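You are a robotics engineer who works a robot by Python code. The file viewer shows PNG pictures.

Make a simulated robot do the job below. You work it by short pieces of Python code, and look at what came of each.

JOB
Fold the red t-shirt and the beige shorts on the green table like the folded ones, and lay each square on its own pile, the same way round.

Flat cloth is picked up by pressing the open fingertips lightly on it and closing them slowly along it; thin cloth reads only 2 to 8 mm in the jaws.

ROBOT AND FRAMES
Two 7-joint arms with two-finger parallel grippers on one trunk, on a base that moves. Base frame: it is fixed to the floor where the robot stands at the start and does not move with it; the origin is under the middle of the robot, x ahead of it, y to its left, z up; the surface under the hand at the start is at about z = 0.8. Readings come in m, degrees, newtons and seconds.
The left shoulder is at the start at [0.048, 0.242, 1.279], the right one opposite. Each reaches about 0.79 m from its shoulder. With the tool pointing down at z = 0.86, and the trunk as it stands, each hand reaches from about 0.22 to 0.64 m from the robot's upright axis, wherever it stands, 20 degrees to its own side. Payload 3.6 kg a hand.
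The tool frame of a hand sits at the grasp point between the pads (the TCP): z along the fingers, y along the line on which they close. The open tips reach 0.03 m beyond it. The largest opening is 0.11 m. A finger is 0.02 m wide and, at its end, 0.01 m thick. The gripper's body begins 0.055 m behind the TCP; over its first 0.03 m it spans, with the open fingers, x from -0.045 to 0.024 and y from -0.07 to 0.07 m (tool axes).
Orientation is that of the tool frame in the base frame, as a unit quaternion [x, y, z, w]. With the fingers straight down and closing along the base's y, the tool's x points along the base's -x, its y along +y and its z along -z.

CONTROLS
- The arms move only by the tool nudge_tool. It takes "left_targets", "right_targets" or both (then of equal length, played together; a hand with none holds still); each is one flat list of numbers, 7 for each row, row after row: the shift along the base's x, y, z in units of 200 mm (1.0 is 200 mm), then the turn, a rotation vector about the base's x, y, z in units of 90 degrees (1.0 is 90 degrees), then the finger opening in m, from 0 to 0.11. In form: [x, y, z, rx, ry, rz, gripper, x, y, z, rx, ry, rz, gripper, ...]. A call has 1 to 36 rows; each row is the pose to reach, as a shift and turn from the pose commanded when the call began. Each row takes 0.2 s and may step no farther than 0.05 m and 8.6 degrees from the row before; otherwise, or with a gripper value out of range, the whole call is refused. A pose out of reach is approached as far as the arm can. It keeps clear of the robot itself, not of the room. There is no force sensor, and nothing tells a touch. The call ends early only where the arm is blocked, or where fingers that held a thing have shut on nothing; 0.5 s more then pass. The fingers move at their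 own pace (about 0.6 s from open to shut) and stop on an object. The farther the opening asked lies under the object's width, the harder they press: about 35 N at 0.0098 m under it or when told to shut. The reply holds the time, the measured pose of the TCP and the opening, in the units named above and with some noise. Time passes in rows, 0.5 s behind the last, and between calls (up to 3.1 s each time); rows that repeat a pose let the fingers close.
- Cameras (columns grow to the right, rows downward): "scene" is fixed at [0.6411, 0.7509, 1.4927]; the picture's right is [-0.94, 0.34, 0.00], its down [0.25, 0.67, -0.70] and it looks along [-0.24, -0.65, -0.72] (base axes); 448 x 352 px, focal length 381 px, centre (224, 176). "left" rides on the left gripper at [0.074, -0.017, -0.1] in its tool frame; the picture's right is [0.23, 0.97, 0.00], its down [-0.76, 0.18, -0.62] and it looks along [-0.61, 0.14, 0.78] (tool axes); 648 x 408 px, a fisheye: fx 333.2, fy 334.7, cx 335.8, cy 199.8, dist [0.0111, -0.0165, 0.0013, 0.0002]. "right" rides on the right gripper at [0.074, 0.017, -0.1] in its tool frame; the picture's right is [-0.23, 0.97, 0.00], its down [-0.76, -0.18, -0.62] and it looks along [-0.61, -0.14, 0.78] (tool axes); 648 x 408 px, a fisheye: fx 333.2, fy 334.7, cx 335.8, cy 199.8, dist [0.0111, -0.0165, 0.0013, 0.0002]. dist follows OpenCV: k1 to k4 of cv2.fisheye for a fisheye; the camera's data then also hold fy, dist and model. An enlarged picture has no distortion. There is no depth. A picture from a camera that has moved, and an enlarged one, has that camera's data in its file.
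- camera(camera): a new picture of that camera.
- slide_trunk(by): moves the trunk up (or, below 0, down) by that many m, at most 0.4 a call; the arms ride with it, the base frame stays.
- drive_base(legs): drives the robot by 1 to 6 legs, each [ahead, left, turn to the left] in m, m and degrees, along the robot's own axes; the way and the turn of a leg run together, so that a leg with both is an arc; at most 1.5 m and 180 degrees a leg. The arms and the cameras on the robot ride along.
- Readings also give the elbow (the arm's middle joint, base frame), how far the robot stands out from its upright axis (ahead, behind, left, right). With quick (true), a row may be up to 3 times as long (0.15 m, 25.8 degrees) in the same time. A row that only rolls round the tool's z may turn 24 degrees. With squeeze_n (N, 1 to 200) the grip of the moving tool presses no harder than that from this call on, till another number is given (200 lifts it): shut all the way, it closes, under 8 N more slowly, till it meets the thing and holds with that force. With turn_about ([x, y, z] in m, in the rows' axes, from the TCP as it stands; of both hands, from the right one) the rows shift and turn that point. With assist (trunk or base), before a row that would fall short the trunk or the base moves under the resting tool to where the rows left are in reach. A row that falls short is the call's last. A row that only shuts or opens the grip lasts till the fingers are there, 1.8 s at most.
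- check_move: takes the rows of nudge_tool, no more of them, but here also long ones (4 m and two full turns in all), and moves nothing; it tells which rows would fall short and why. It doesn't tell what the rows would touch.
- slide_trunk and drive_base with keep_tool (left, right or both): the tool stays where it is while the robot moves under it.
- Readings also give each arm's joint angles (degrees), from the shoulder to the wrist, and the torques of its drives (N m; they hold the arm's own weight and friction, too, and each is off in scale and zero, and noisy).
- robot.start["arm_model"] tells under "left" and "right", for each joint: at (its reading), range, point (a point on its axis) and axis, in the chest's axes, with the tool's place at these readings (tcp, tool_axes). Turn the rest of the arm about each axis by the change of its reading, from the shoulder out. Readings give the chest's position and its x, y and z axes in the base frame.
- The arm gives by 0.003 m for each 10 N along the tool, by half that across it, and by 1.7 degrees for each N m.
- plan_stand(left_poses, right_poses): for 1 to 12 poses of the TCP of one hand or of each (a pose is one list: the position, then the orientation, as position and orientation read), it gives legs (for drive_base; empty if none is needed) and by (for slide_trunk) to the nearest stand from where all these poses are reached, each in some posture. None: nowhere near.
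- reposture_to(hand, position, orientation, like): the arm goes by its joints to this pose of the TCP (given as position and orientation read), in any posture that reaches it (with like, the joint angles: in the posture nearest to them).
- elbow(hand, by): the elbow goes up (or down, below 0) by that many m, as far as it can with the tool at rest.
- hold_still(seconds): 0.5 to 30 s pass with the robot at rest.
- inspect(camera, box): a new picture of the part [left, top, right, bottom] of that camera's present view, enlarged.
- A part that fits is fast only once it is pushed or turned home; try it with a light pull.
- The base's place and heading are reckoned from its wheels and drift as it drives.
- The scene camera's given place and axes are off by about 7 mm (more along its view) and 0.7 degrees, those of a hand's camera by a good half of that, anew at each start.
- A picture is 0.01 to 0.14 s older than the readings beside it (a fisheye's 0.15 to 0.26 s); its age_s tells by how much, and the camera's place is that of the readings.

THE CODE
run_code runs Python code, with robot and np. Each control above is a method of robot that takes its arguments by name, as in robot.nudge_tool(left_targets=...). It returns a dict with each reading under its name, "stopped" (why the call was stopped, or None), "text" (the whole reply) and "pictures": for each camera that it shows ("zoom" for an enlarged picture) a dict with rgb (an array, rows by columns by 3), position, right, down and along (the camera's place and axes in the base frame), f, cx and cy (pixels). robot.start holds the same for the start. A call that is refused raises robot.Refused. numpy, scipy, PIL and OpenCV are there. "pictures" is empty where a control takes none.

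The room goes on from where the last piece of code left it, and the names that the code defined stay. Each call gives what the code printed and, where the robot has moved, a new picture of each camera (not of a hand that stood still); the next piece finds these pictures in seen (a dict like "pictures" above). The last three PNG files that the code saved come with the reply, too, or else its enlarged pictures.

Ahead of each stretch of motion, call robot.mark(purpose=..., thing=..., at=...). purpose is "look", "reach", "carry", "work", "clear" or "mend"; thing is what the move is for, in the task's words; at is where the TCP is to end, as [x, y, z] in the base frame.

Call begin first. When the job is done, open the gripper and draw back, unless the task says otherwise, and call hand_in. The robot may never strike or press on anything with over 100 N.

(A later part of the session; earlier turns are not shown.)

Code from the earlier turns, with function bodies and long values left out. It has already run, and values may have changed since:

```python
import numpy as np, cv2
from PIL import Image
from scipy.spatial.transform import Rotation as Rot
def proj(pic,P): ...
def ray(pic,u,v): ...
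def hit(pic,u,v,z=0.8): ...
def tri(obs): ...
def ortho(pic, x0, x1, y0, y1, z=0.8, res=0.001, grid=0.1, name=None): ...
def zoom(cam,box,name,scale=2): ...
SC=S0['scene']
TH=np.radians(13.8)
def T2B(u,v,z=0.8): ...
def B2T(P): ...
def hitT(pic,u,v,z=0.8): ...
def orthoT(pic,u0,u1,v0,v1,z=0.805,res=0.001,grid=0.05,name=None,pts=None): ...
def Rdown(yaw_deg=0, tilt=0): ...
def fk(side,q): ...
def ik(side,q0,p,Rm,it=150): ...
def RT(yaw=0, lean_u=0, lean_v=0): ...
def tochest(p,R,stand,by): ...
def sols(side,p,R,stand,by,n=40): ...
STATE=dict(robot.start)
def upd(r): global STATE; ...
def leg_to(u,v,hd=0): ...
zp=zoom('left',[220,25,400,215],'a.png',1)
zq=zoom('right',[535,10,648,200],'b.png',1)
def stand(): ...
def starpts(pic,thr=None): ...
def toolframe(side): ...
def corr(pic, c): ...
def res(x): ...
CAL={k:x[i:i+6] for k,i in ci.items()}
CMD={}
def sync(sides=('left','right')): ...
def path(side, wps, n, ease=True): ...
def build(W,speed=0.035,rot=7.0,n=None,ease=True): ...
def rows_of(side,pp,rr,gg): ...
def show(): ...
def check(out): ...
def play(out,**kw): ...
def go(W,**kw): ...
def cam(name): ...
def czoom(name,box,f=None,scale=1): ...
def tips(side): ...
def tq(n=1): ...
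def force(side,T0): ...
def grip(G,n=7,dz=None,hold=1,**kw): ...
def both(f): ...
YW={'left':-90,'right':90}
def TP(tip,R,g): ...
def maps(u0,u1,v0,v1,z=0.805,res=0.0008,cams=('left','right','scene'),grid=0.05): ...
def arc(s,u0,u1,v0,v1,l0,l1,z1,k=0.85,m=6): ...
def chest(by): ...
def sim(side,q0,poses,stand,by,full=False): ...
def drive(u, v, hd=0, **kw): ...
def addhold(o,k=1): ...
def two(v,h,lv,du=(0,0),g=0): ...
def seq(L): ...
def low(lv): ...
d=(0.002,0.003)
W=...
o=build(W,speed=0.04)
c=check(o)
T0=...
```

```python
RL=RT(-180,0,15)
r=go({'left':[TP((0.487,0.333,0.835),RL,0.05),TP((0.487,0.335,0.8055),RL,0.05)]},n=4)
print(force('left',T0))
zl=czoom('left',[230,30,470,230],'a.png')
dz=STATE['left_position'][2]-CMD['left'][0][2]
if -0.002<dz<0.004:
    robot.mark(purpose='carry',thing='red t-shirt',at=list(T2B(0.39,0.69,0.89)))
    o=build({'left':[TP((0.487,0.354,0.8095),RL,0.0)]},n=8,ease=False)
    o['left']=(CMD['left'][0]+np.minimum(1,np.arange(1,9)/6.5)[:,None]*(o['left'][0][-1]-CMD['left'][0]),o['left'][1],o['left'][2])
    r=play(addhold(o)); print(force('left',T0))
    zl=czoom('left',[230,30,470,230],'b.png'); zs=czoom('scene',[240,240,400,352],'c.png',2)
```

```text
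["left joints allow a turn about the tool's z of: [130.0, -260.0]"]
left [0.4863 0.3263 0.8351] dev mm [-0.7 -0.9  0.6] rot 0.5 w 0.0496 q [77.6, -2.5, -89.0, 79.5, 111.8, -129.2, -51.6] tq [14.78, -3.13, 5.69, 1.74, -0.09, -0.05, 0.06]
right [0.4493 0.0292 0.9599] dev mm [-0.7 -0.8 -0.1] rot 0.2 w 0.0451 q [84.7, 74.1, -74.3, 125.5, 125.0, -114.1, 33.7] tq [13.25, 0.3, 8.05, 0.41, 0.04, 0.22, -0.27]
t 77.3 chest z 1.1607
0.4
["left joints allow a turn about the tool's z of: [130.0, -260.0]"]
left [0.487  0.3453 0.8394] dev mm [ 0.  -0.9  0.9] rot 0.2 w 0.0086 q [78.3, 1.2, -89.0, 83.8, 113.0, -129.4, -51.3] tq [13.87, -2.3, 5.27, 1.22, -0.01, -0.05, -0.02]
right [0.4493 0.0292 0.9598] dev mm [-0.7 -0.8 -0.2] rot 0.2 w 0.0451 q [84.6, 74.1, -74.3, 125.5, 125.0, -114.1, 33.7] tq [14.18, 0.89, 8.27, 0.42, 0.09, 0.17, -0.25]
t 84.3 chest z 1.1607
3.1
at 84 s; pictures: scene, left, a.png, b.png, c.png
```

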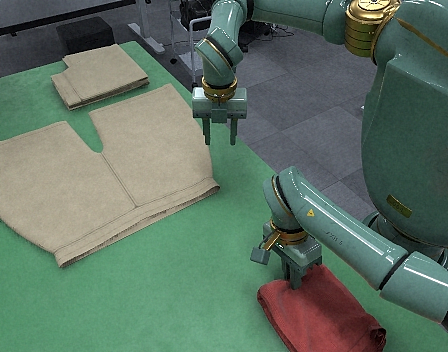

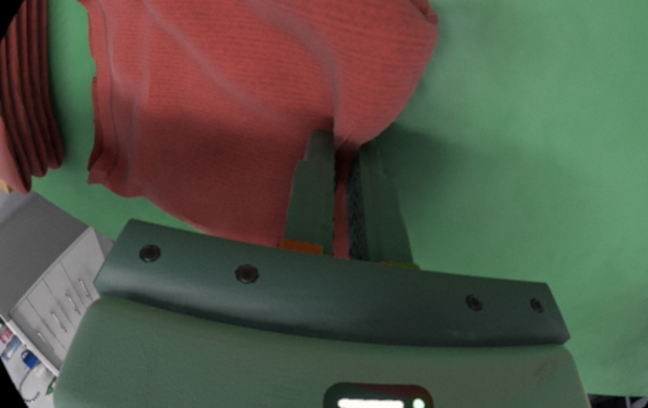

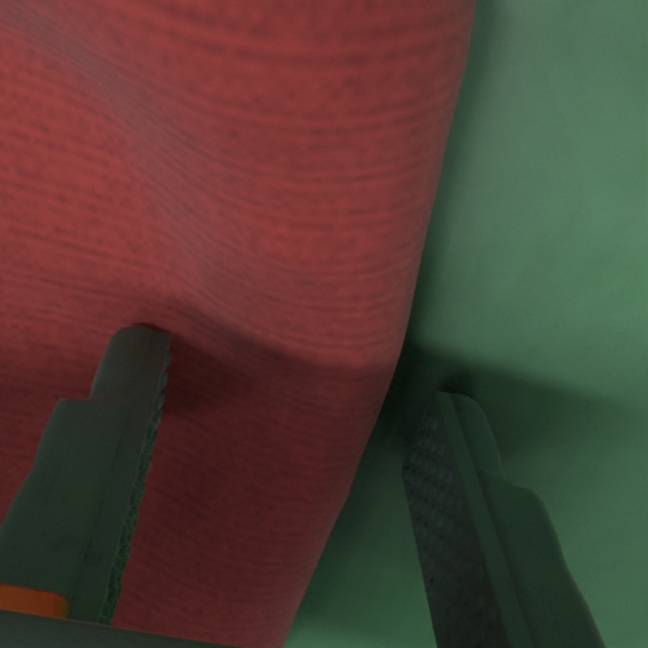

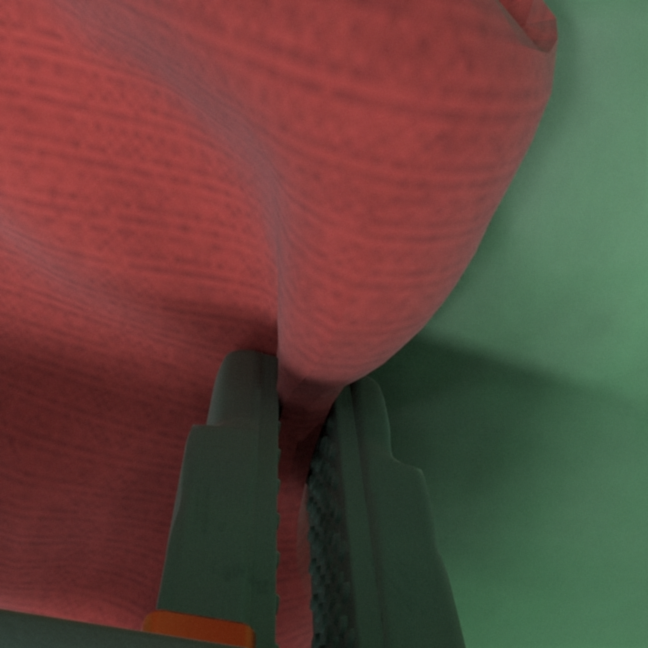

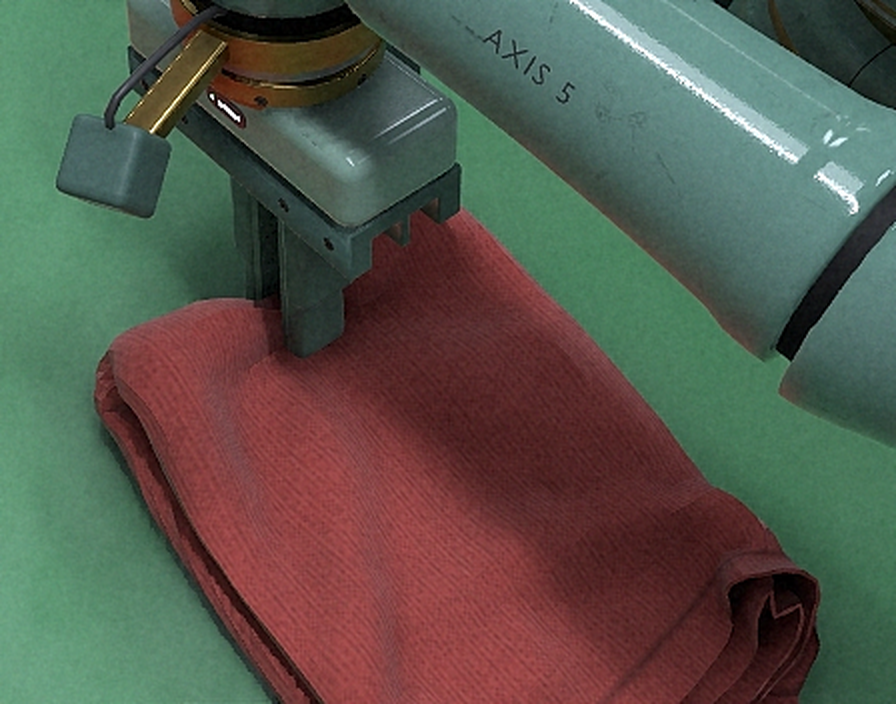

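```python
o=build({'left':[TP((0.487,0.365,0.86),RT(-180,0,15),0),TP((0.487,0.40,0.92),RT(-180,0,11),0),TP((0.487,0.46,0.965),RT(-180,0,3),0)]},speed=0.025)
c=check(o)
if 'every row' in c['text']:
    r=play(o)
    if STATE['left_width']>0.005:
        r=upd(robot.slide_trunk(by=0.12)); sync(); show()
    zl=czoom('left',[130,0,520,230],'a.png'); zs=czoom('scene',[240,200,448,352],'b.png',2)
```

```text
10 rows; every row is in reach
["left joints allow a turn about the tool's z of: [140.0, -280.0]"]
left [0.4869 0.4578 0.9954] dev mm [-0.1 -0.6  0.4] rot 0.4 w 0.0083 q [93.3, 28.5, -77.4, 111.4, 134.7, -130.3, -51.4] tq [15.51, -0.75, 6.05, -0.53, 0.06, -0.05, 0.06]
right [0.4494 0.0294 0.9598] dev mm [-0.6 -0.6 -0.2] rot 0.2 w 0.0451 q [84.5, 74.1, -74.3, 125.4, 124.8, -114.0, 33.6] tq [14.53, 0.25, 8.25, 0.57, 0.06, 0.11, -0.17]
t 86.7 chest z 1.1615
left [0.4873 0.4574 1.1143] dev mm [0. 0. 0.] rot 0.0 w 0.0083 q [98.4, 27.7, -90.3, 103.5, 130.6, -114.4, -66.8] tq [16.48, -0.34, 7.05, -1.02, 0.04, -0.05, 0.0]
right [0.4508 0.0292 1.0789] dev mm [0. 0. 0.] rot 0.0 w 0.0451 q [77.4, 68.8, -71.7, 117.6, 125.0, -116.7, 32.0] tq [16.55, 1.32, 8.82, 1.19, 0.24, 0.09, -0.17]
t 88.8 chest z 1.2802
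at 90 s; pictures: scene, right, left, a.png, b.png
```

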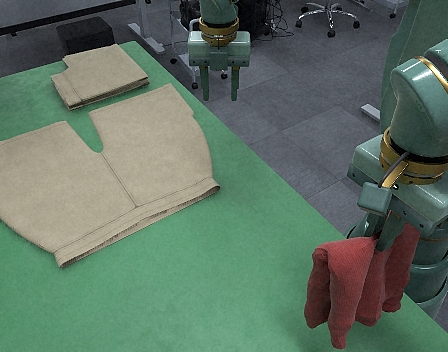

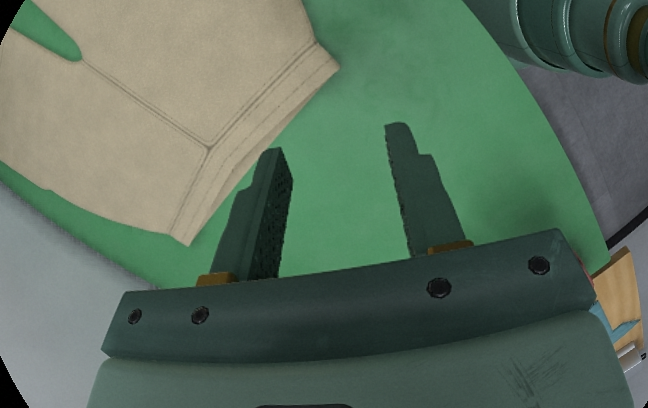

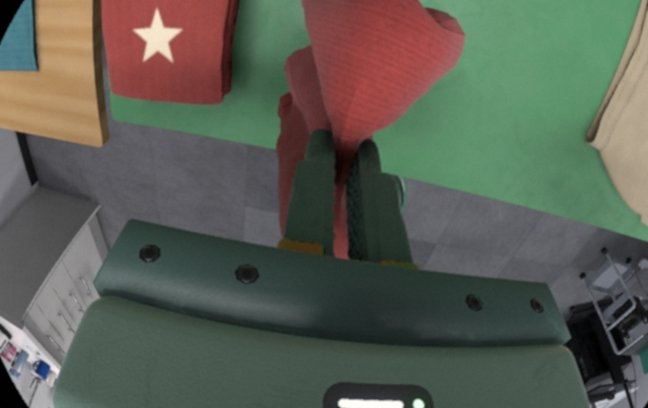

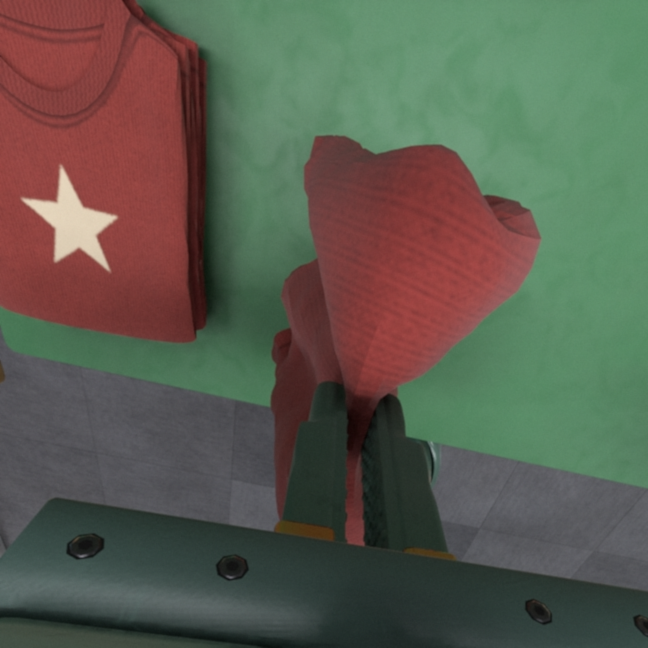

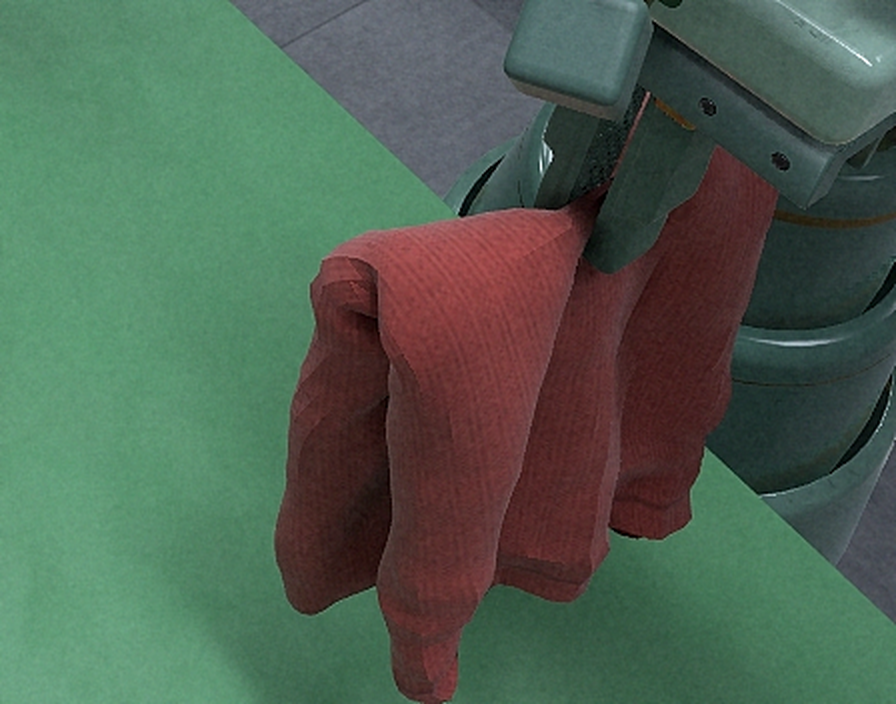

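```python
zl=czoom('left',[90,0,260,120],'a.png')
orthoT(zl,0.33,0.65,0.55,0.83,z=0.853,res=0.0005,grid=0.02,name='b.png')
def starc(pic,z):
    im=orthoT(pic,0.3,0.7,0.5,0.9,z=z,res=0.0005,grid=0).astype(int)
    m=((im[...,0]>170)&(im[...,1]>150)&(im[...,2]>125)&(im[...,1]>0.8*im[...,0])&(im[...,2]>0.7*im[...,0])).astype(np.uint8)
    n,lab,stt,cen=cv2.connectedComponentsWithStats(m); out=[]
    for i in range(1,n):
        if 3000<stt[i,4]<14000:
            rr,cc=np.nonzero(lab==i); du=-(rr-cen[i][1]); dv=-(cc-cen[i][0]); w=du+1j*dv
            out.append((round(0.7-cen[i][1]*0.0005,4),round(0.9-cen[i][0]*0.0005,4),round(np.degrees(np.angle((w**5).sum()))/5,1),int(stt[i,4])))
    return out
print(starc(zl,0.853),starc(corr(zp,CAL['left']),0.853),starc(corr(zq,CAL['right']),0.853))
```

```text
[(np.float64(0.4564), np.float64(0.6866), np.float64(3.9), 7241)] [(np.float64(0.4762), np.float64(0.6938), np.float64(3.5), 7543)] [(np.float64(0.4739), np.float64(0.6953), np.float64(3.5), 7998)]
at 91 s; pictures: a.png, b.png
```

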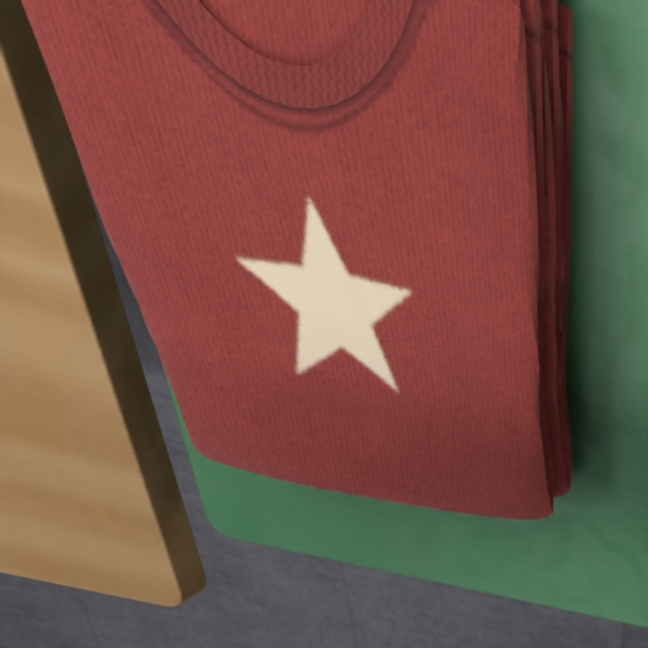

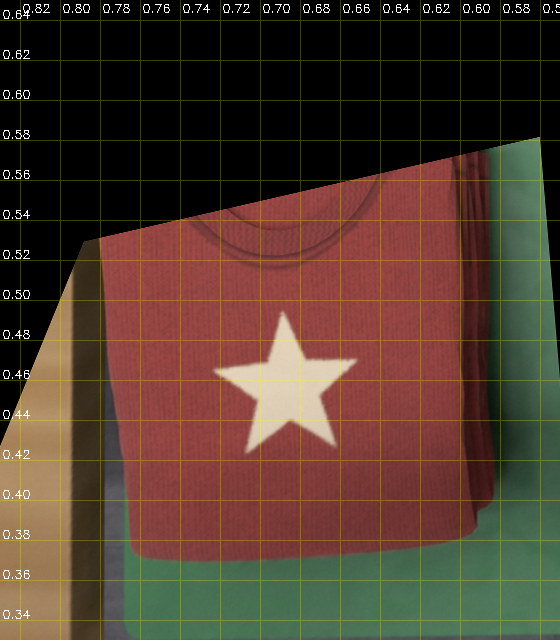

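```python
def RP(lean,yaw=3.5): return Rot.from_euler('z',yaw,degrees=True)*RT(-90,lean)
o=build({'left':[TP((0.53,0.57,1.095),RT(-135,2,2),0),TP((0.575,0.697,1.085),RP(4),0)]},speed=0.025,rot=6)
c=check(o)
if 'every row' in c['text']:
    r=play(o)
    zl=czoom('left',[90,0,520,230],'a.png'); pl_=cam('left')
    orthoT(pl_,0.28,0.70,0.52,0.83,z=0.853,res=0.0005,grid=0.02,name='b.png'); print(starc(pl_,0.853))
```

```text
18 rows; every row is in reach
["left joints allow a turn about the tool's z of: [160.0, -210.0]"]
left [0.5724 0.6981 1.1154] dev mm [-0.5  1.2  0.5] rot 0.4 w 0.0051 q [103.5, 53.3, -98.7, 87.6, 125.7, -103.2, -20.6] tq [15.08, -1.09, 6.78, -1.45, 0.05, 0.15, 0.06]
right [0.4502 0.0292 1.0801] dev mm [-0.6 -0.1  1.2] rot 0.2 w 0.0451 q [77.4, 68.9, -71.7, 117.7, 125.1, -116.8, 32.1] tq [16.22, 0.63, 8.87, 0.84, 0.09, 0.19, -0.24]
t 95.3 chest z 1.2805
[(np.float64(0.4666), np.float64(0.6852), np.float64(3.7), 7068)]
at 96 s; pictures: scene, left, a.png, b.png
```

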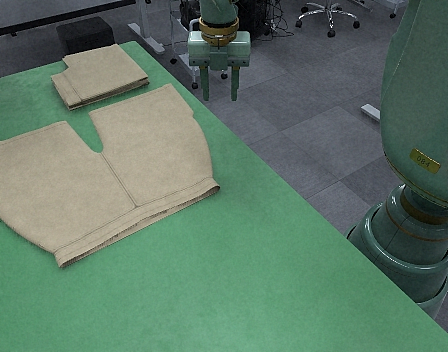

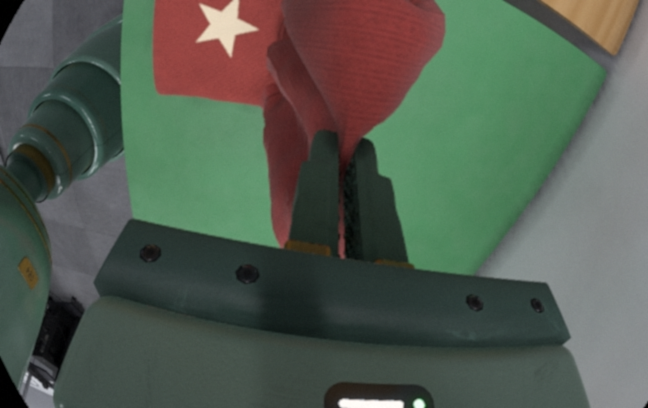

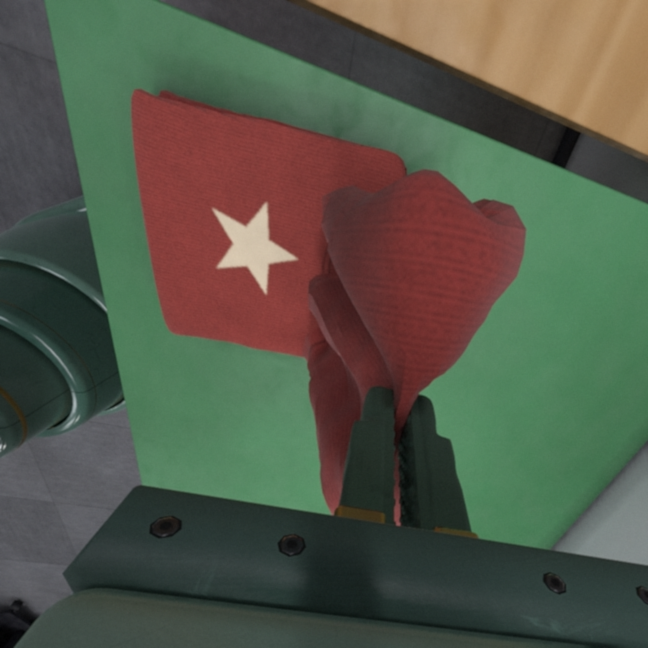

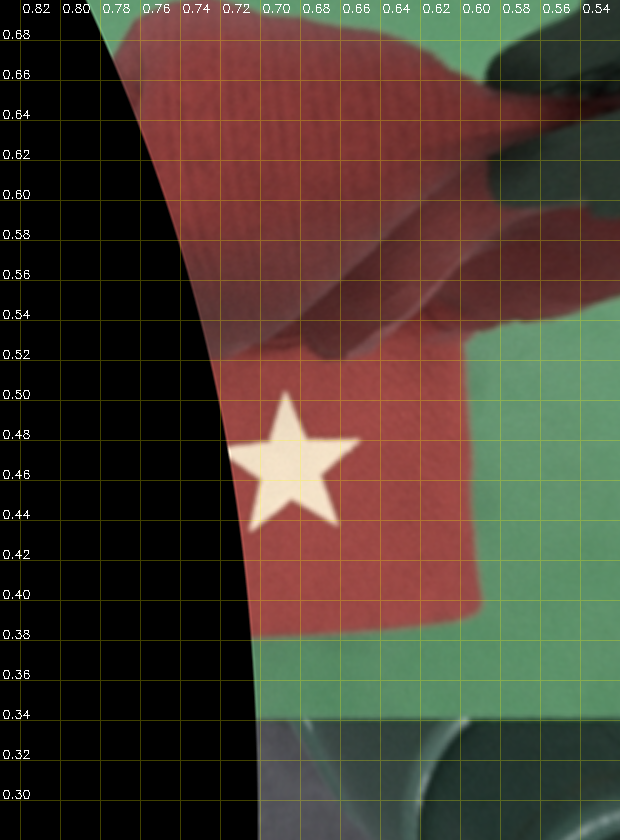

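```python
def vp(u): return 0.69+(u-0.4666)*np.tan(np.radians(3.5))
pl=[(0.612,1.062,6),(0.59,1.032,12),(0.522,1.005,24),(0.465,0.962,37),(0.428,0.912,48),(0.413,0.873,55)]
o=build({'left':[TP((u,vp(u),z),RP(l),0) for u,z,l in pl]},speed=0.02,rot=6)
c=check(o)
if 'every row' in c['text']:
    r=play(o)
    zl=czoom('left',[200,0,620,260],'a.png'); pl_=cam('left')
    orthoT(pl_,0.33,0.66,0.55,0.83,z=0.86,res=0.0005,grid=0.02,name='b.png',pts=tips('left')); print(starc(pl_,0.872))
```

```text
21 rows; every row is in reach
["left joints allow a turn about the tool's z of: [230.0, -130.0]"]
left [0.3879 0.6857 0.8913] dev mm [-0.5  0.4  1.1] rot 0.3 w 0.0051 q [52.9, 72.4, -115.3, 127.2, -12.4, -76.1, 49.2] tq [5.86, 5.32, 2.88, 3.1, -0.53, -0.32, -0.04]
right [0.45   0.0292 1.0802] dev mm [-0.8 -0.   1.3] rot 0.2 w 0.0451 q [77.5, 68.9, -71.7, 117.7, 125.1, -116.8, 32.1] tq [15.83, 0.48, 8.67, 0.62, 0.14, 0.2, -0.21]
t 101.5 chest z 1.2803
[]
at 102 s; pictures: scene, left, a.png, b.png
```

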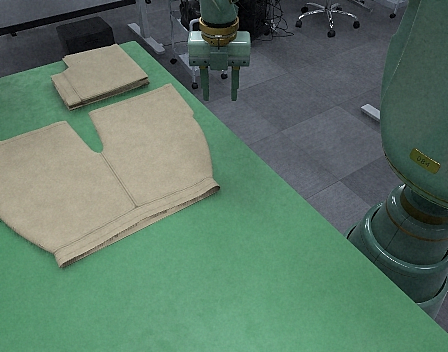

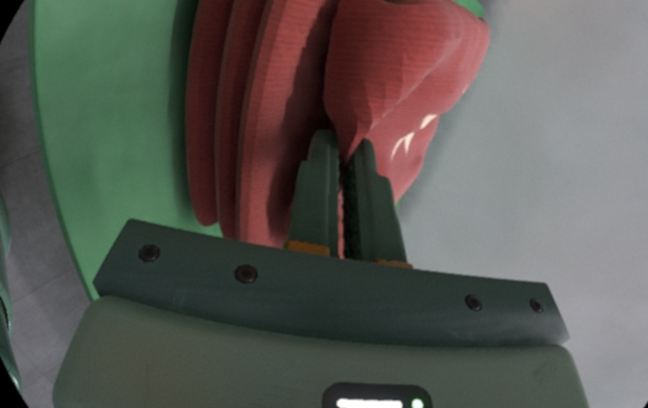

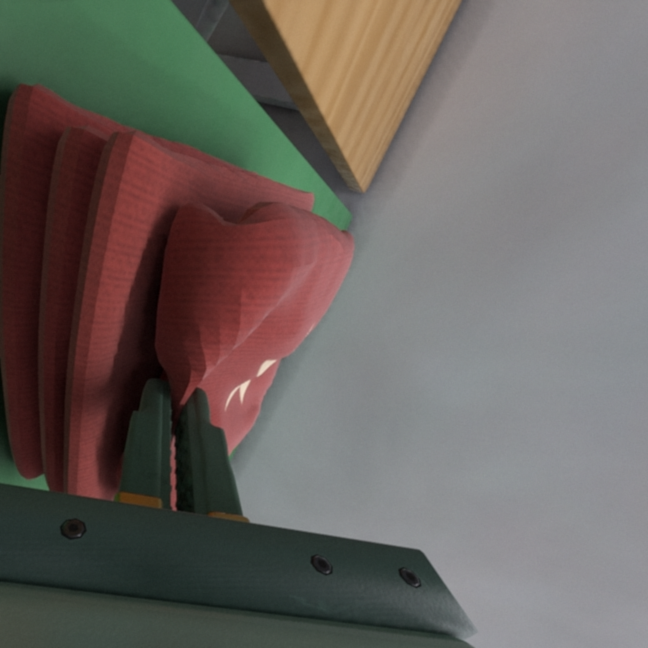

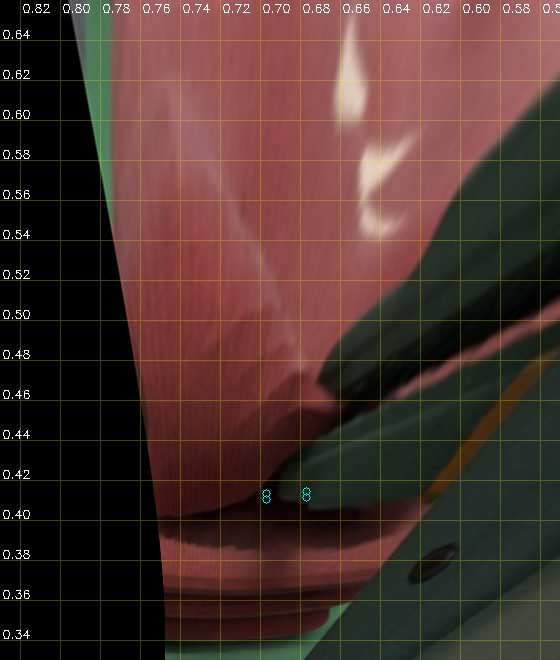

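```python
zl=czoom('left',[260,60,450,250],'a.png'); zl2=czoom('left',[230,0,520,120],'b.png'); zr=czoom('right',[560,230,648,350],'c.png')
```

```text
at 107 s; pictures: a.png, b.png, c.png
```

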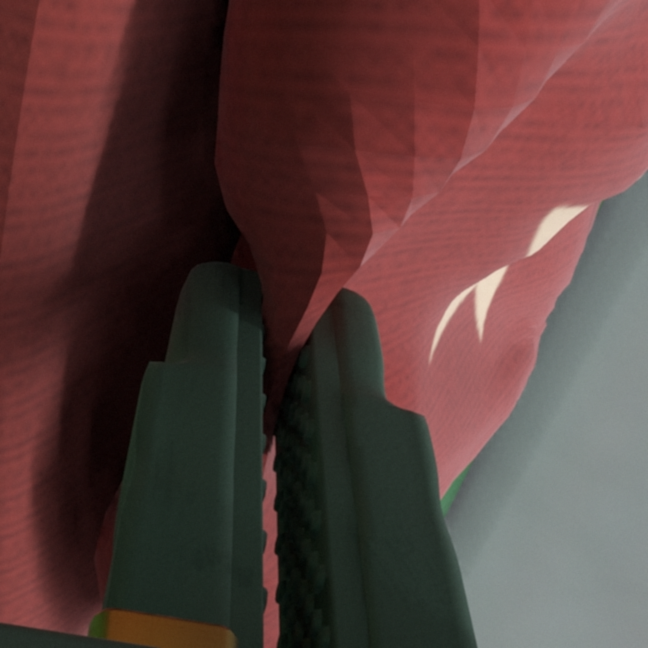

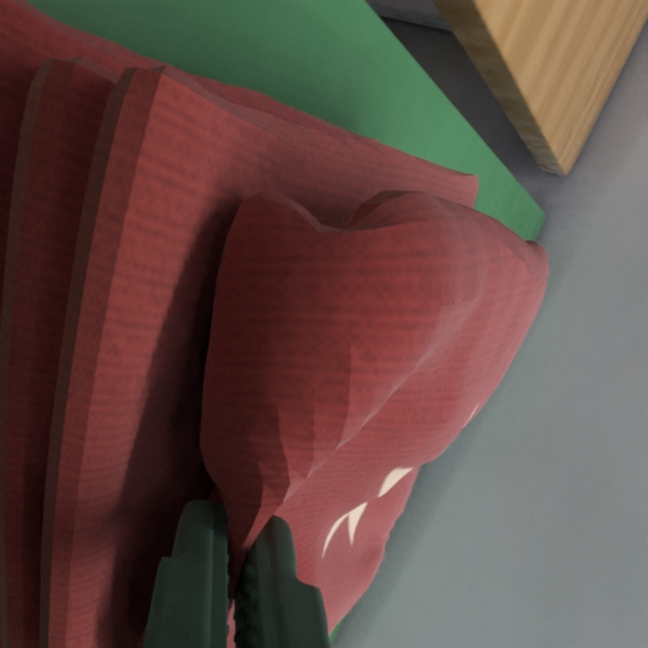

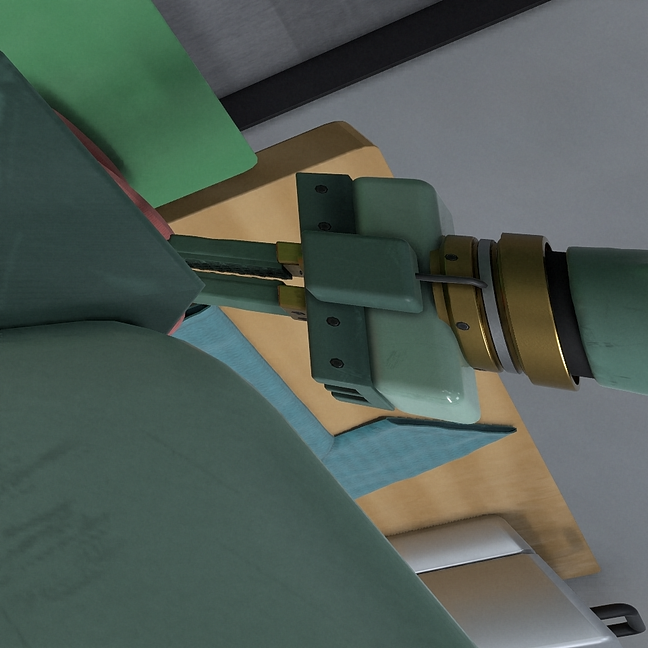

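```python
print('cam',B2T(zl2['position']))
for nm,p,zs_ in (('pile top front-left',(165,67),(0.85,0.854)),('pile top front mid',(95,420),(0.85,0.854)),('pile nose',(112,90),(0.84,0.845)),('pile nose mid',(62,380),(0.84,0.845)),('pile shoulder',(478,178),(0.84,0.85)),
   ('pk lower left',(243,200),(0.855,0.862,0.87)),('pk lower mid',(203,400),(0.855,0.862,0.87)),('pk top left',(410,192),(0.87,0.88,0.89,0.90)),('pk far',(548,258),(0.87,0.88,0.89))):
    print(nm,[tuple(hitT(zl2,*p,z)) for z in zs_])
p,Rm=toolframe('left')
d=ray(zl,275,435); t=((p+0.01*Rm[:,0]-zl['position'])@Rm[:,0])/(d@Rm[:,0]); print('apex in tool',Rm.T@(zl['position']+t*d-p))
d=ray(zl,283,385); t=((p+0.01*Rm[:,0]-zl['position'])@Rm[:,0])/(d@Rm[:,0]); print('apex in tool',Rm.T@(zl['position']+t*d-p))
```

```text
cam [0.29040587 0.75787441 0.93333698]
pile top front-left [(np.float64(0.389), np.float64(0.7692), np.float64(0.85)), (np.float64(0.3843), np.float64(0.7686), np.float64(0.854))]
pile top front mid [(np.float64(0.3847), np.float64(0.712), np.float64(0.85)), (np.float64(0.3802), np.float64(0.7142), np.float64(0.854))]
pile nose [(np.float64(0.3885), np.float64(0.7645), np.float64(0.84)), (np.float64(0.3833), np.float64(0.7641), np.float64(0.845))]
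pile nose mid [(np.float64(0.3843), np.float64(0.7165), np.float64(0.84)), (np.float64(0.3793), np.float64(0.7187), np.float64(0.845))]
pile shoulder [(np.float64(0.6103), np.float64(0.7873), np.float64(0.84)), (np.float64(0.576), np.float64(0.7841), np.float64(0.85))]
pk lower left [(np.float64(0.4124), np.float64(0.7558), np.float64(0.855)), (np.float64(0.4015), np.float64(0.756), np.float64(0.862)), (np.float64(0.3891), np.float64(0.7562), np.float64(0.87))]
pk lower mid [(np.float64(0.416), np.float64(0.7154), np.float64(0.855)), (np.float64(0.4048), np.float64(0.7192), np.float64(0.862)), (np.float64(0.3919), np.float64(0.7235), np.float64(0.87))]
pk top left [(np.float64(0.4592), np.float64(0.7674), np.float64(0.87)), (np.float64(0.4325), np.float64(0.7659), np.float64(0.88)), (np.float64(0.4059), np.float64(0.7644), np.float64(0.89)), (np.float64(0.3792), np.float64(0.7629), np.float64(0.9))]
pk far [(np.float64(0.6838), np.float64(0.7713), np.float64(0.87)), (np.float64(0.6217), np.float64(0.7692), np.float64(0.88)), (np.float64(0.5595), np.float64(0.7671), np.float64(0.89))]
apex in tool [ 0.01       -0.00082921 -0.00800296]
apex in tool [0.01      0.0002726 0.0022746]
at 107 s; pictures: none, as the robot has not moved
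```

```python
o=build({'left':[TP((0.389,0.685,0.869),RP(56,8),0)]},n=4,ease=False)
c=check(o)
if 'every row' in c['text']:
    r=play(o)
    zl2=czoom('left',[230,0,520,120],'a.png')
```

```text
4 rows; every row is in reach
["left joints allow a turn about the tool's z of: [240.0, -130.0]"]
left [0.3643 0.6819 0.8867] dev mm [-0.1  0.4  0.9] rot 0.2 w 0.0051 q [46.9, 70.3, -113.9, 128.8, -10.4, -87.3, 55.2] tq [5.17, 6.17, 2.01, 3.41, -0.5, -0.27, -0.03]
right [0.4501 0.0293 1.0801] dev mm [-0.7  0.1  1.2] rot 0.2 w 0.0451 q [77.5, 68.9, -71.7, 117.7, 125.1, -116.8, 32.1] tq [15.99, 0.94, 8.61, 0.62, 0.13, 0.19, -0.24]
t 111.4 chest z 1.2802
at 112 s; pictures: scene, left, a.png
```

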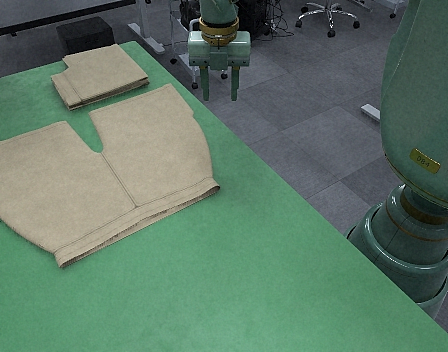

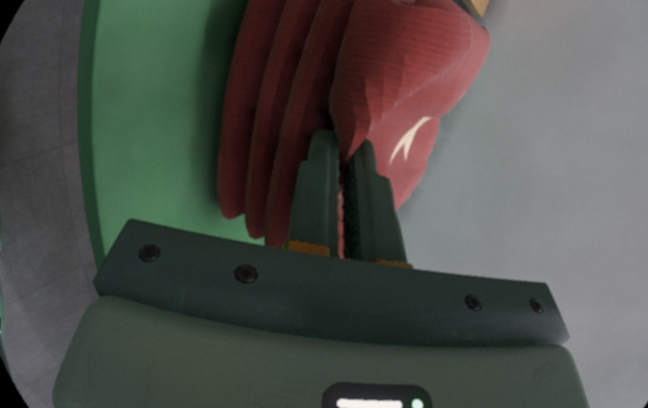

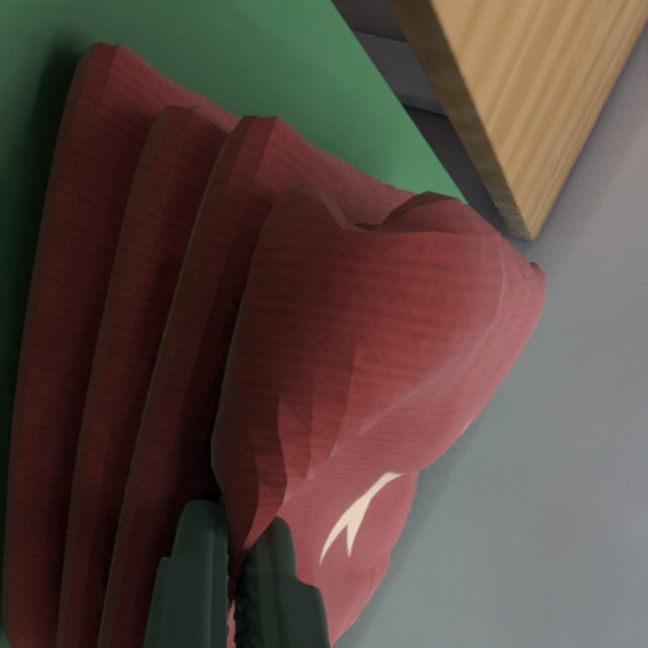

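```python
o=build({'left':[TP((0.384,0.685,0.873),RP(56,8),0.022),TP((0.358,0.683,0.879),RP(52,8),0.035),TP((0.355,0.68,0.92),RP(35,6),0.04),TP((0.45,0.70,1.01),RP(3,0),0.09)]},speed=0.025)
c=check(o)
if 'every row' in c['text']:
    robot.mark(purpose='clear',thing='red t-shirt',at=list(T2B(0.45,0.70,1.04)))
    r=play(o)
    zl=czoom('left',[180,0,520,230],'a.png')
    orthoT(zl,0.33,0.66,0.55,0.83,z=0.875,res=0.0005,grid=0.02,name='b.png'); print(starc(zl,0.875))
```

```text
12 rows; left hand would fall short: row 5, 6, 7, 8, 9 (row 5: joint 4 at its end (1 is at the shoulder); short by 0.015 m and 5.0 degrees; another posture of the arm reaches the last pose; with assist the robot looks for a place from which the rows are in reach)
at 115 s; pictures: scene
```

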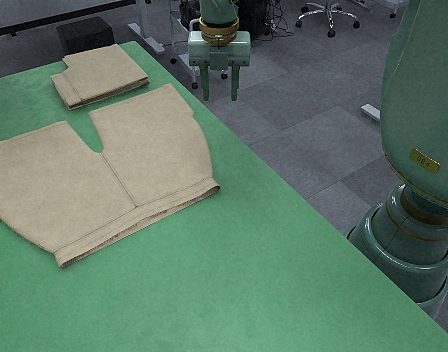

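```python
o=build({'left':[TP((0.384,0.685,0.873),RP(56,8),0.022),TP((0.358,0.683,0.872),RP(52,8),0.028),TP((0.345,0.685,0.878),RP(22,6),0.028),TP((0.365,0.69,0.94),RP(0,3),0.04),TP((0.46,0.70,1.01),RP(0,0),0.09)]},speed=0.03)
c=check(o)
if 'every row' in c['text']:
    robot.mark(purpose='clear',thing='red t-shirt',at=list(T2B(0.46,0.70,1.04)))
    r=play(o)
    zl=czoom('left',[180,0,520,230],'a.png')
    orthoT(zl,0.33,0.66,0.55,0.83,z=0.875,res=0.0005,grid=0.02,name='b.png'); print(starc(zl,0.875))
```

```text
15 rows; every row is in reach
["left joints allow a turn about the tool's z of: [160.0, -190.0]"]
left [0.4601 0.7007 1.0418] dev mm [0.1 0.7 1.8] rot 0.7 w 0.0899 q [92.2, 68.5, -96.4, 112.6, 117.1, -99.4, -15.1] tq [11.48, -0.03, 6.65, -0.38, -0.06, 0.11, -0.04]
right [0.4501 0.0293 1.0801] dev mm [-0.7  0.1  1.2] rot 0.2 w 0.0451 q [77.3, 68.8, -71.7, 117.6, 124.9, -116.7, 32.0] tq [15.56, 0.99, 8.67, 0.53, 0.12, 0.21, -0.26]
t 122.2 chest z 1.2812
[(np.float64(0.4815), np.float64(0.6854), np.float64(8.7), 5770)]
at 122 s; pictures: scene, left, a.png, b.png
```

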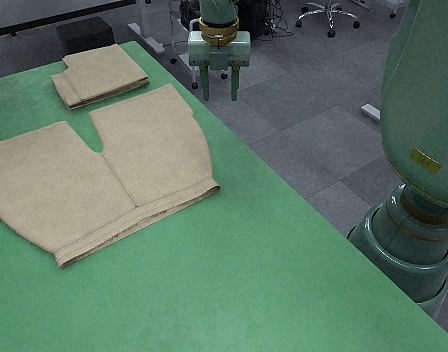

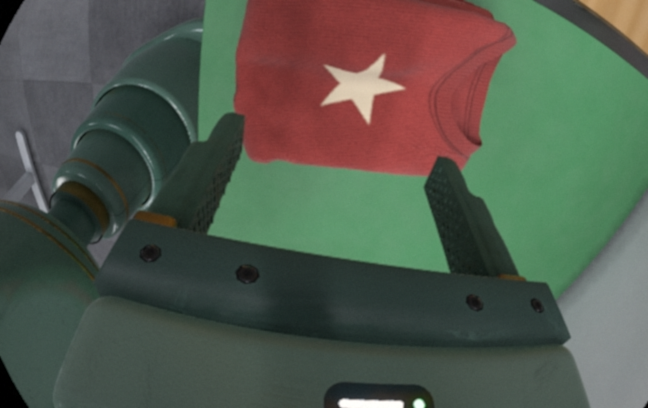

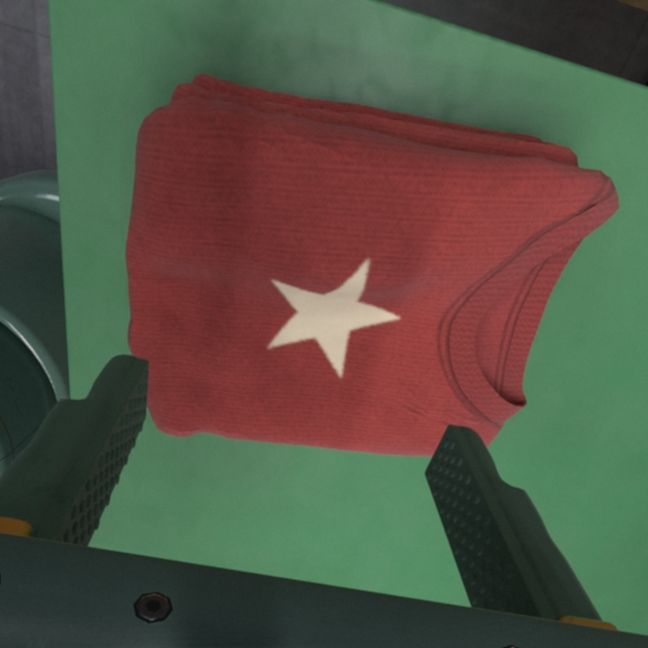

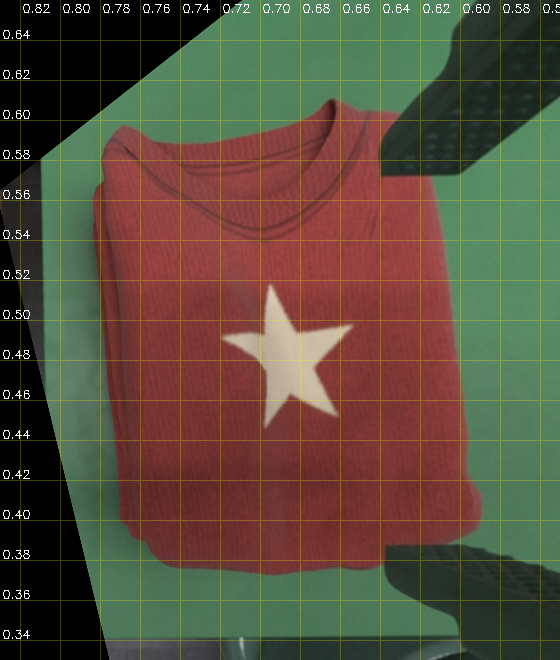

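```python
zTop=zl
W={'left':[TP((0.62,0.57,0.975),RT(-150,0),0.05)],'right':[TP((0.52,0.12,1.0),RT(90,0),0.05)]}
o=build(W,speed=0.035); c=check(o)
if 'every row' in c['text']:
    robot.mark(purpose='look',thing='red t-shirt on its pile',at=list(T2B(0.62,0.57,1.005)))
    r=play(o)
for nm,p in dict(cartwheel1=(195,85),cartwheel2=(224,78),cartwheel3=(174,63),boxfoot=(68,55),boardfoot=(160,52)).items(): print(nm,hitT(SC,*p,0.0))
```

```text
10 rows; every row is in reach
["left joints allow a turn about the tool's z of: [90.0, -270.0]", "right joints allow a turn about the tool's z of: [180.0, -190.0]"]
left [0.6202 0.5701 1.0057] dev mm [0.2 0.1 0.7] rot 0.4 w 0.0515 q [84.6, 28.8, -88.5, 67.5, 114.7, -101.3, -80.1] tq [18.78, 0.56, 5.64, -0.24, -0.16, -0.02, 0.08]
right [0.5192 0.1202 1.0312] dev mm [-0.8  0.2  1.2] rot 0.5 w 0.0512 q [72.2, 46.7, -70.7, 102.4, 115.2, -117.7, 2.8] tq [20.43, 0.92, 9.03, 2.28, -0.02, 0.28, -0.19]
t 124.6 chest z 1.2803
cartwheel1 [-0.3317 -1.4873  0.    ]
cartwheel2 [-0.5539 -1.4494 -0.    ]
cartwheel3 [-0.3544 -1.8389  0.    ]
boxfoot [ 0.28   -2.4116  0.    ]
boardfoot [-0.3439 -2.0518  0.    ]
at 125 s; pictures: scene, right, left
```

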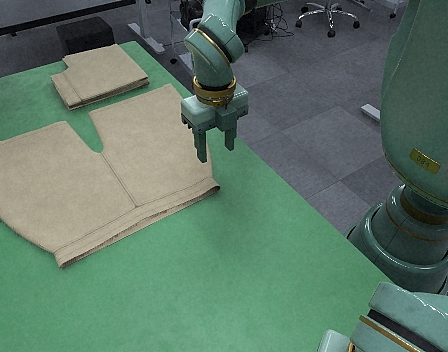

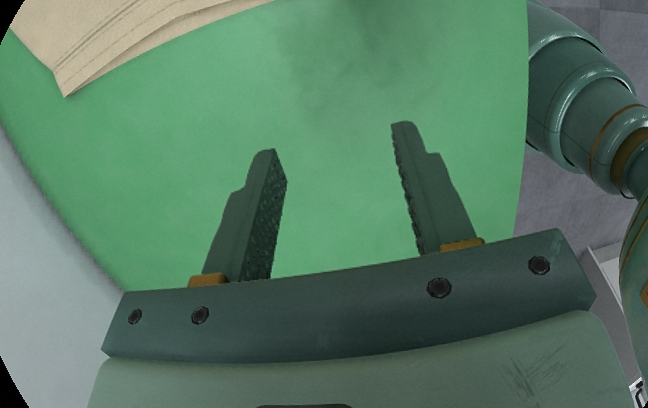

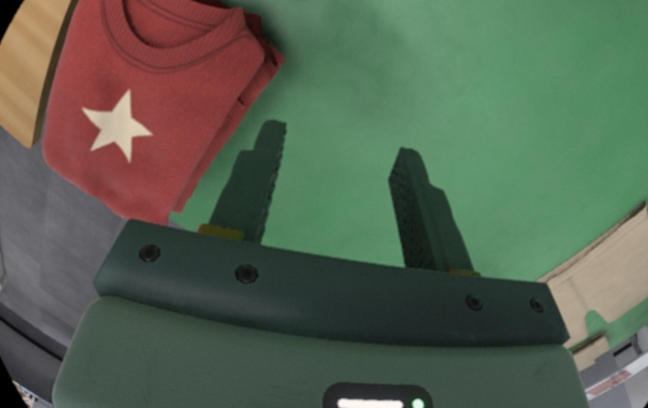

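```python
zl=czoom('left',[60,0,300,200],'a.png'); zl3=czoom('left',[170,0,300,130],'b.png')
orthoT(zl,0.33,0.66,0.55,0.83,z=0.88,res=0.0005,grid=0.02,name='c.png')
```

```text
at 125 s; pictures: a.png, b.png, c.png
```

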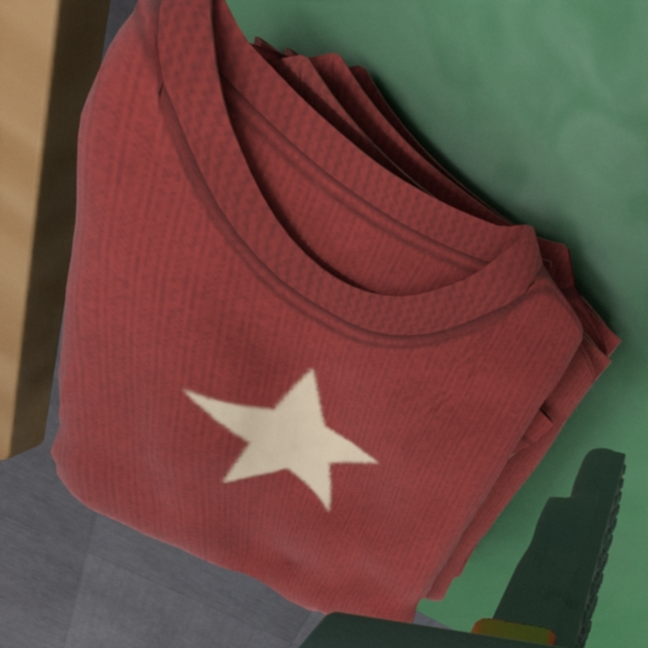

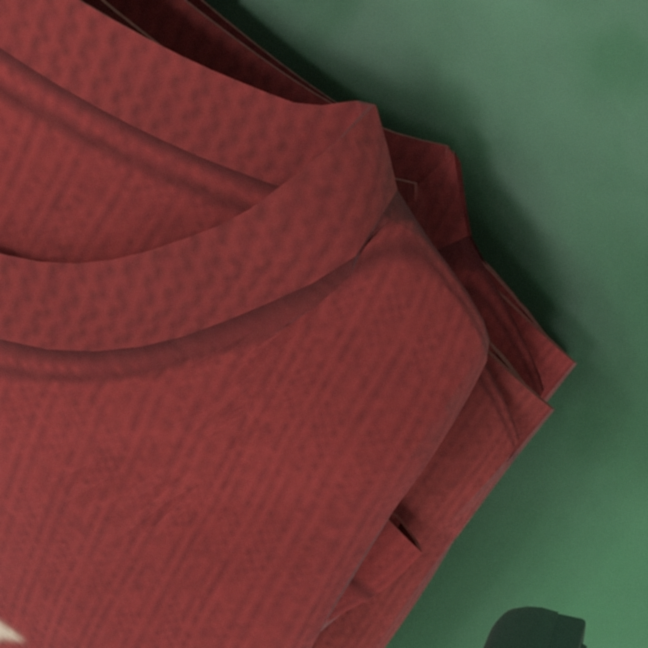

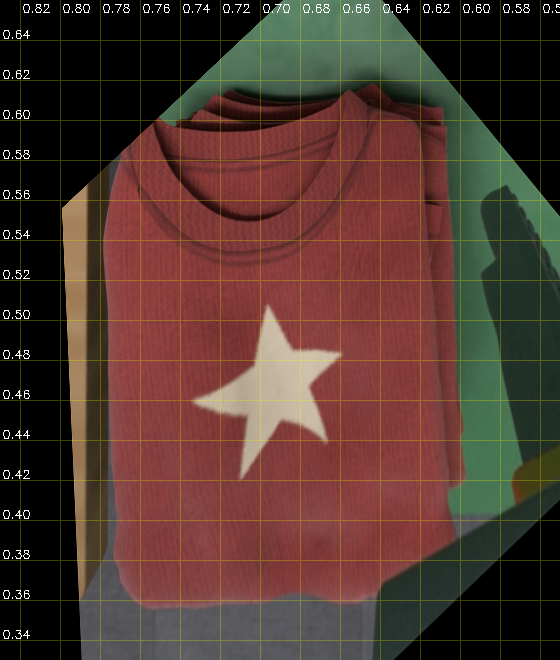

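```python
for a,b in zip([(402,317),(370,258),(271,279),(267,349),(342,379),(527,404),(441,335)],[(313,368),(182,389),(222,484),(331,512),(379,462),(534,227),(320,326)]):
    P,e=tri([(zTop,*a),(zl,*b)]); print(B2T(P).round(4),np.round(e[0],4))
for nm,p,zz_ in (('hem corner',(421,548),(0.85,0.86)),('my shoulder',(487,345),(0.86,0.87)),('pile shoulder',(552,408),(0.84,0.85)),('pile lower shoulder',(576,363),(0.81,0.82))):
    print(nm,[hitT(zl3,*p,z) for z in zz_])
```

```text
[0.5144 0.6967 0.8859] 0.0028
[0.4852 0.7244 0.9051] 0.0024
[0.4446 0.7038 0.9011] 0.0023
[0.4507 0.6651 0.8895] 0.0019
[0.4945 0.6586 0.8906] 0.0019
[0.6142 0.6591 0.8688] 0.0031
[0.5363 0.6965 0.8923] 0.0009
hem corner [array([0.542 , 0.6077, 0.85  ]), array([0.5473, 0.6084, 0.86  ])]
my shoulder [array([0.591 , 0.6217, 0.86  ]), array([0.5945, 0.6219, 0.87  ])]
pile shoulder [array([0.5831, 0.6039, 0.84  ]), array([0.5866, 0.6047, 0.85  ])]
pile lower shoulder [array([0.5847, 0.6035, 0.81  ]), array([0.5878, 0.6043, 0.82  ])]
at 125 s; pictures: none, as the robot has not moved
```

```python
def RQ(s,lean,yaw=3.5,out=8):
    sg=1 if s=='left' else -1
    return Rot.from_euler('z',TH+np.radians(yaw))*Rot.from_euler('y',-lean,degrees=True)*Rot.from_euler('x',-sg*out,degrees=True)*Rot.from_euler('z',YW[s],degrees=True)*Rot.from_quat([0,1,0,0])
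print(B2T(RQ('left',30).as_matrix()[:,2]),B2T(RQ('left',30).as_matrix()[:,1]))
for s,v in (('left',0.742),('right',0.628)):
    ps=[TP((0.45,(v+(0.9 if s=='left' else 0.45))/2,0.96),RQ(s,15),0),TP((0.40,v,0.87),RQ(s,30),0),TP((0.47,v,1.0),RQ(s,20),0),TP((0.61,v,1.09),RQ(s,20),0),TP((0.47,v,0.97),RQ(s,35),0),TP((0.40,v,0.87),RQ(s,50),0),TP((0.36,v,0.875),RQ(s,45),0)]
    for o in sim(s,STATE[s+'_joint angles'],ps,(-0.05,0.68,0),0): print(s,*o)
zz=czoom('left',[0,0,120,330],'a.png')
```

```text
[ 0.50270682 -0.10868631 -0.8575973 ] [0.86441009 0.05286959 0.5       ]
left [ 83.  39. -95. 105.  89. -80.   5.] 0.0 [0.25 1.1  1.22] [0.39 0.85 1.17] [0.44 0.17 1.17]
left [  68.   28. -103.  109.   51.  -84.   33.] 0.0 [0.26 1.04 1.14] [0.29 0.77 1.06] [0.34 0.09 1.06]
left [ 86.  27. -93. 100.  88. -87.  15.] 0.0 [0.29 1.04 1.24] [0.39 0.77 1.2 ] [0.44 0.09 1.2 ]
left [ 93.  11. -85.  57. 103. -89. -15.] 0.0 [0.31 0.95 1.28] [0.53 0.77 1.29] [0.58 0.09 1.29]
left [ 81.  28. -99. 108.  62. -85.  28.] 0.0 [0.28 1.04 1.21] [0.34 0.76 1.15] [0.39 0.08 1.15]
left [  62.   26. -110.  111.   26.  -95.   49.] 0.0 [0.24 1.03 1.12] [0.23 0.76 1.01] [0.28 0.08 1.01]
left [  61.   27. -109.  118.   32. -101.   50.] 0.0 [0.24 1.04 1.11] [0.2  0.76 1.03] [0.25 0.08 1.03]
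right [  61.   37.  -66.  104.   88. -100.   -4.] 0.0 [0.23 0.27 1.14] [0.4  0.5  1.17] [ 0.45 -0.18  1.17]
right [ 45.  27. -75. 109.  47. -90.   7.] 0.0 [0.19 0.32 1.06] [0.29 0.59 1.06] [ 0.34 -0.09  1.06]
right [  64.   22.  -65.   99.   84. -108.    5.] 0.0 [0.26 0.34 1.14] [0.4  0.59 1.2 ] [ 0.45 -0.09  1.2 ]
right [  82.    6.  -57.   55.   87. -104.  -22.] 0.0 [0.31 0.43 1.23] [0.54 0.59 1.29] [ 0.59 -0.09  1.29]
right [ 55.  26. -68. 108.  58. -97.   4.] 0.0 [0.23 0.33 1.1 ] [0.35 0.59 1.15] [ 0.4  -0.09  1.15]
right [ 37.  29. -80. 111.  13. -82.  14.] 0.0 [0.16 0.31 1.04] [0.24 0.59 1.01] [ 0.29 -0.09  1.01]
right [ 34.  30. -79. 118.  19. -90.  15.] 0.0 [0.14 0.31 1.04] [0.21 0.59 1.03] [ 0.26 -0.09  1.03]
at 125 s; pictures: a.png
```

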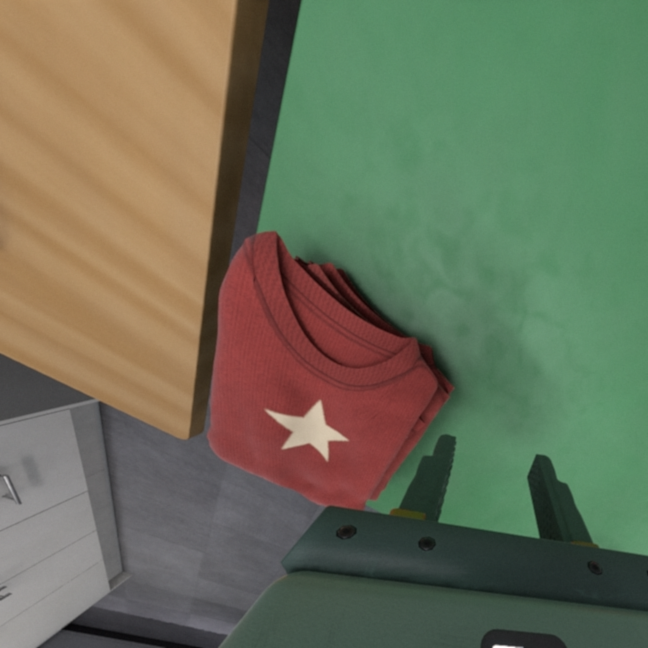

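```python
print('cab foot',hitT(zz,128,578,0.0),hitT(zz,108,590,0.0),hitT(zz,25,645,0.0)); print('wood corner',hitT(zz,190,438,0.8),hitT(zz,190,438,0.83))
print(B2T(ray(zz,100,402)),B2T(zz['position']))
```

```text
cab foot [-3.1633  1.7453  0.    ] [-3.6484  1.9093  0.    ] [-7.1157  3.0168  0.    ]
wood corner [0.2559 0.8434 0.8   ] [0.2972 0.822  0.83  ]
[-0.70758273  0.50325458 -0.49604586] [0.67661747 0.62544501 1.10546728]
at 125 s; pictures: none, as the robot has not moved
```

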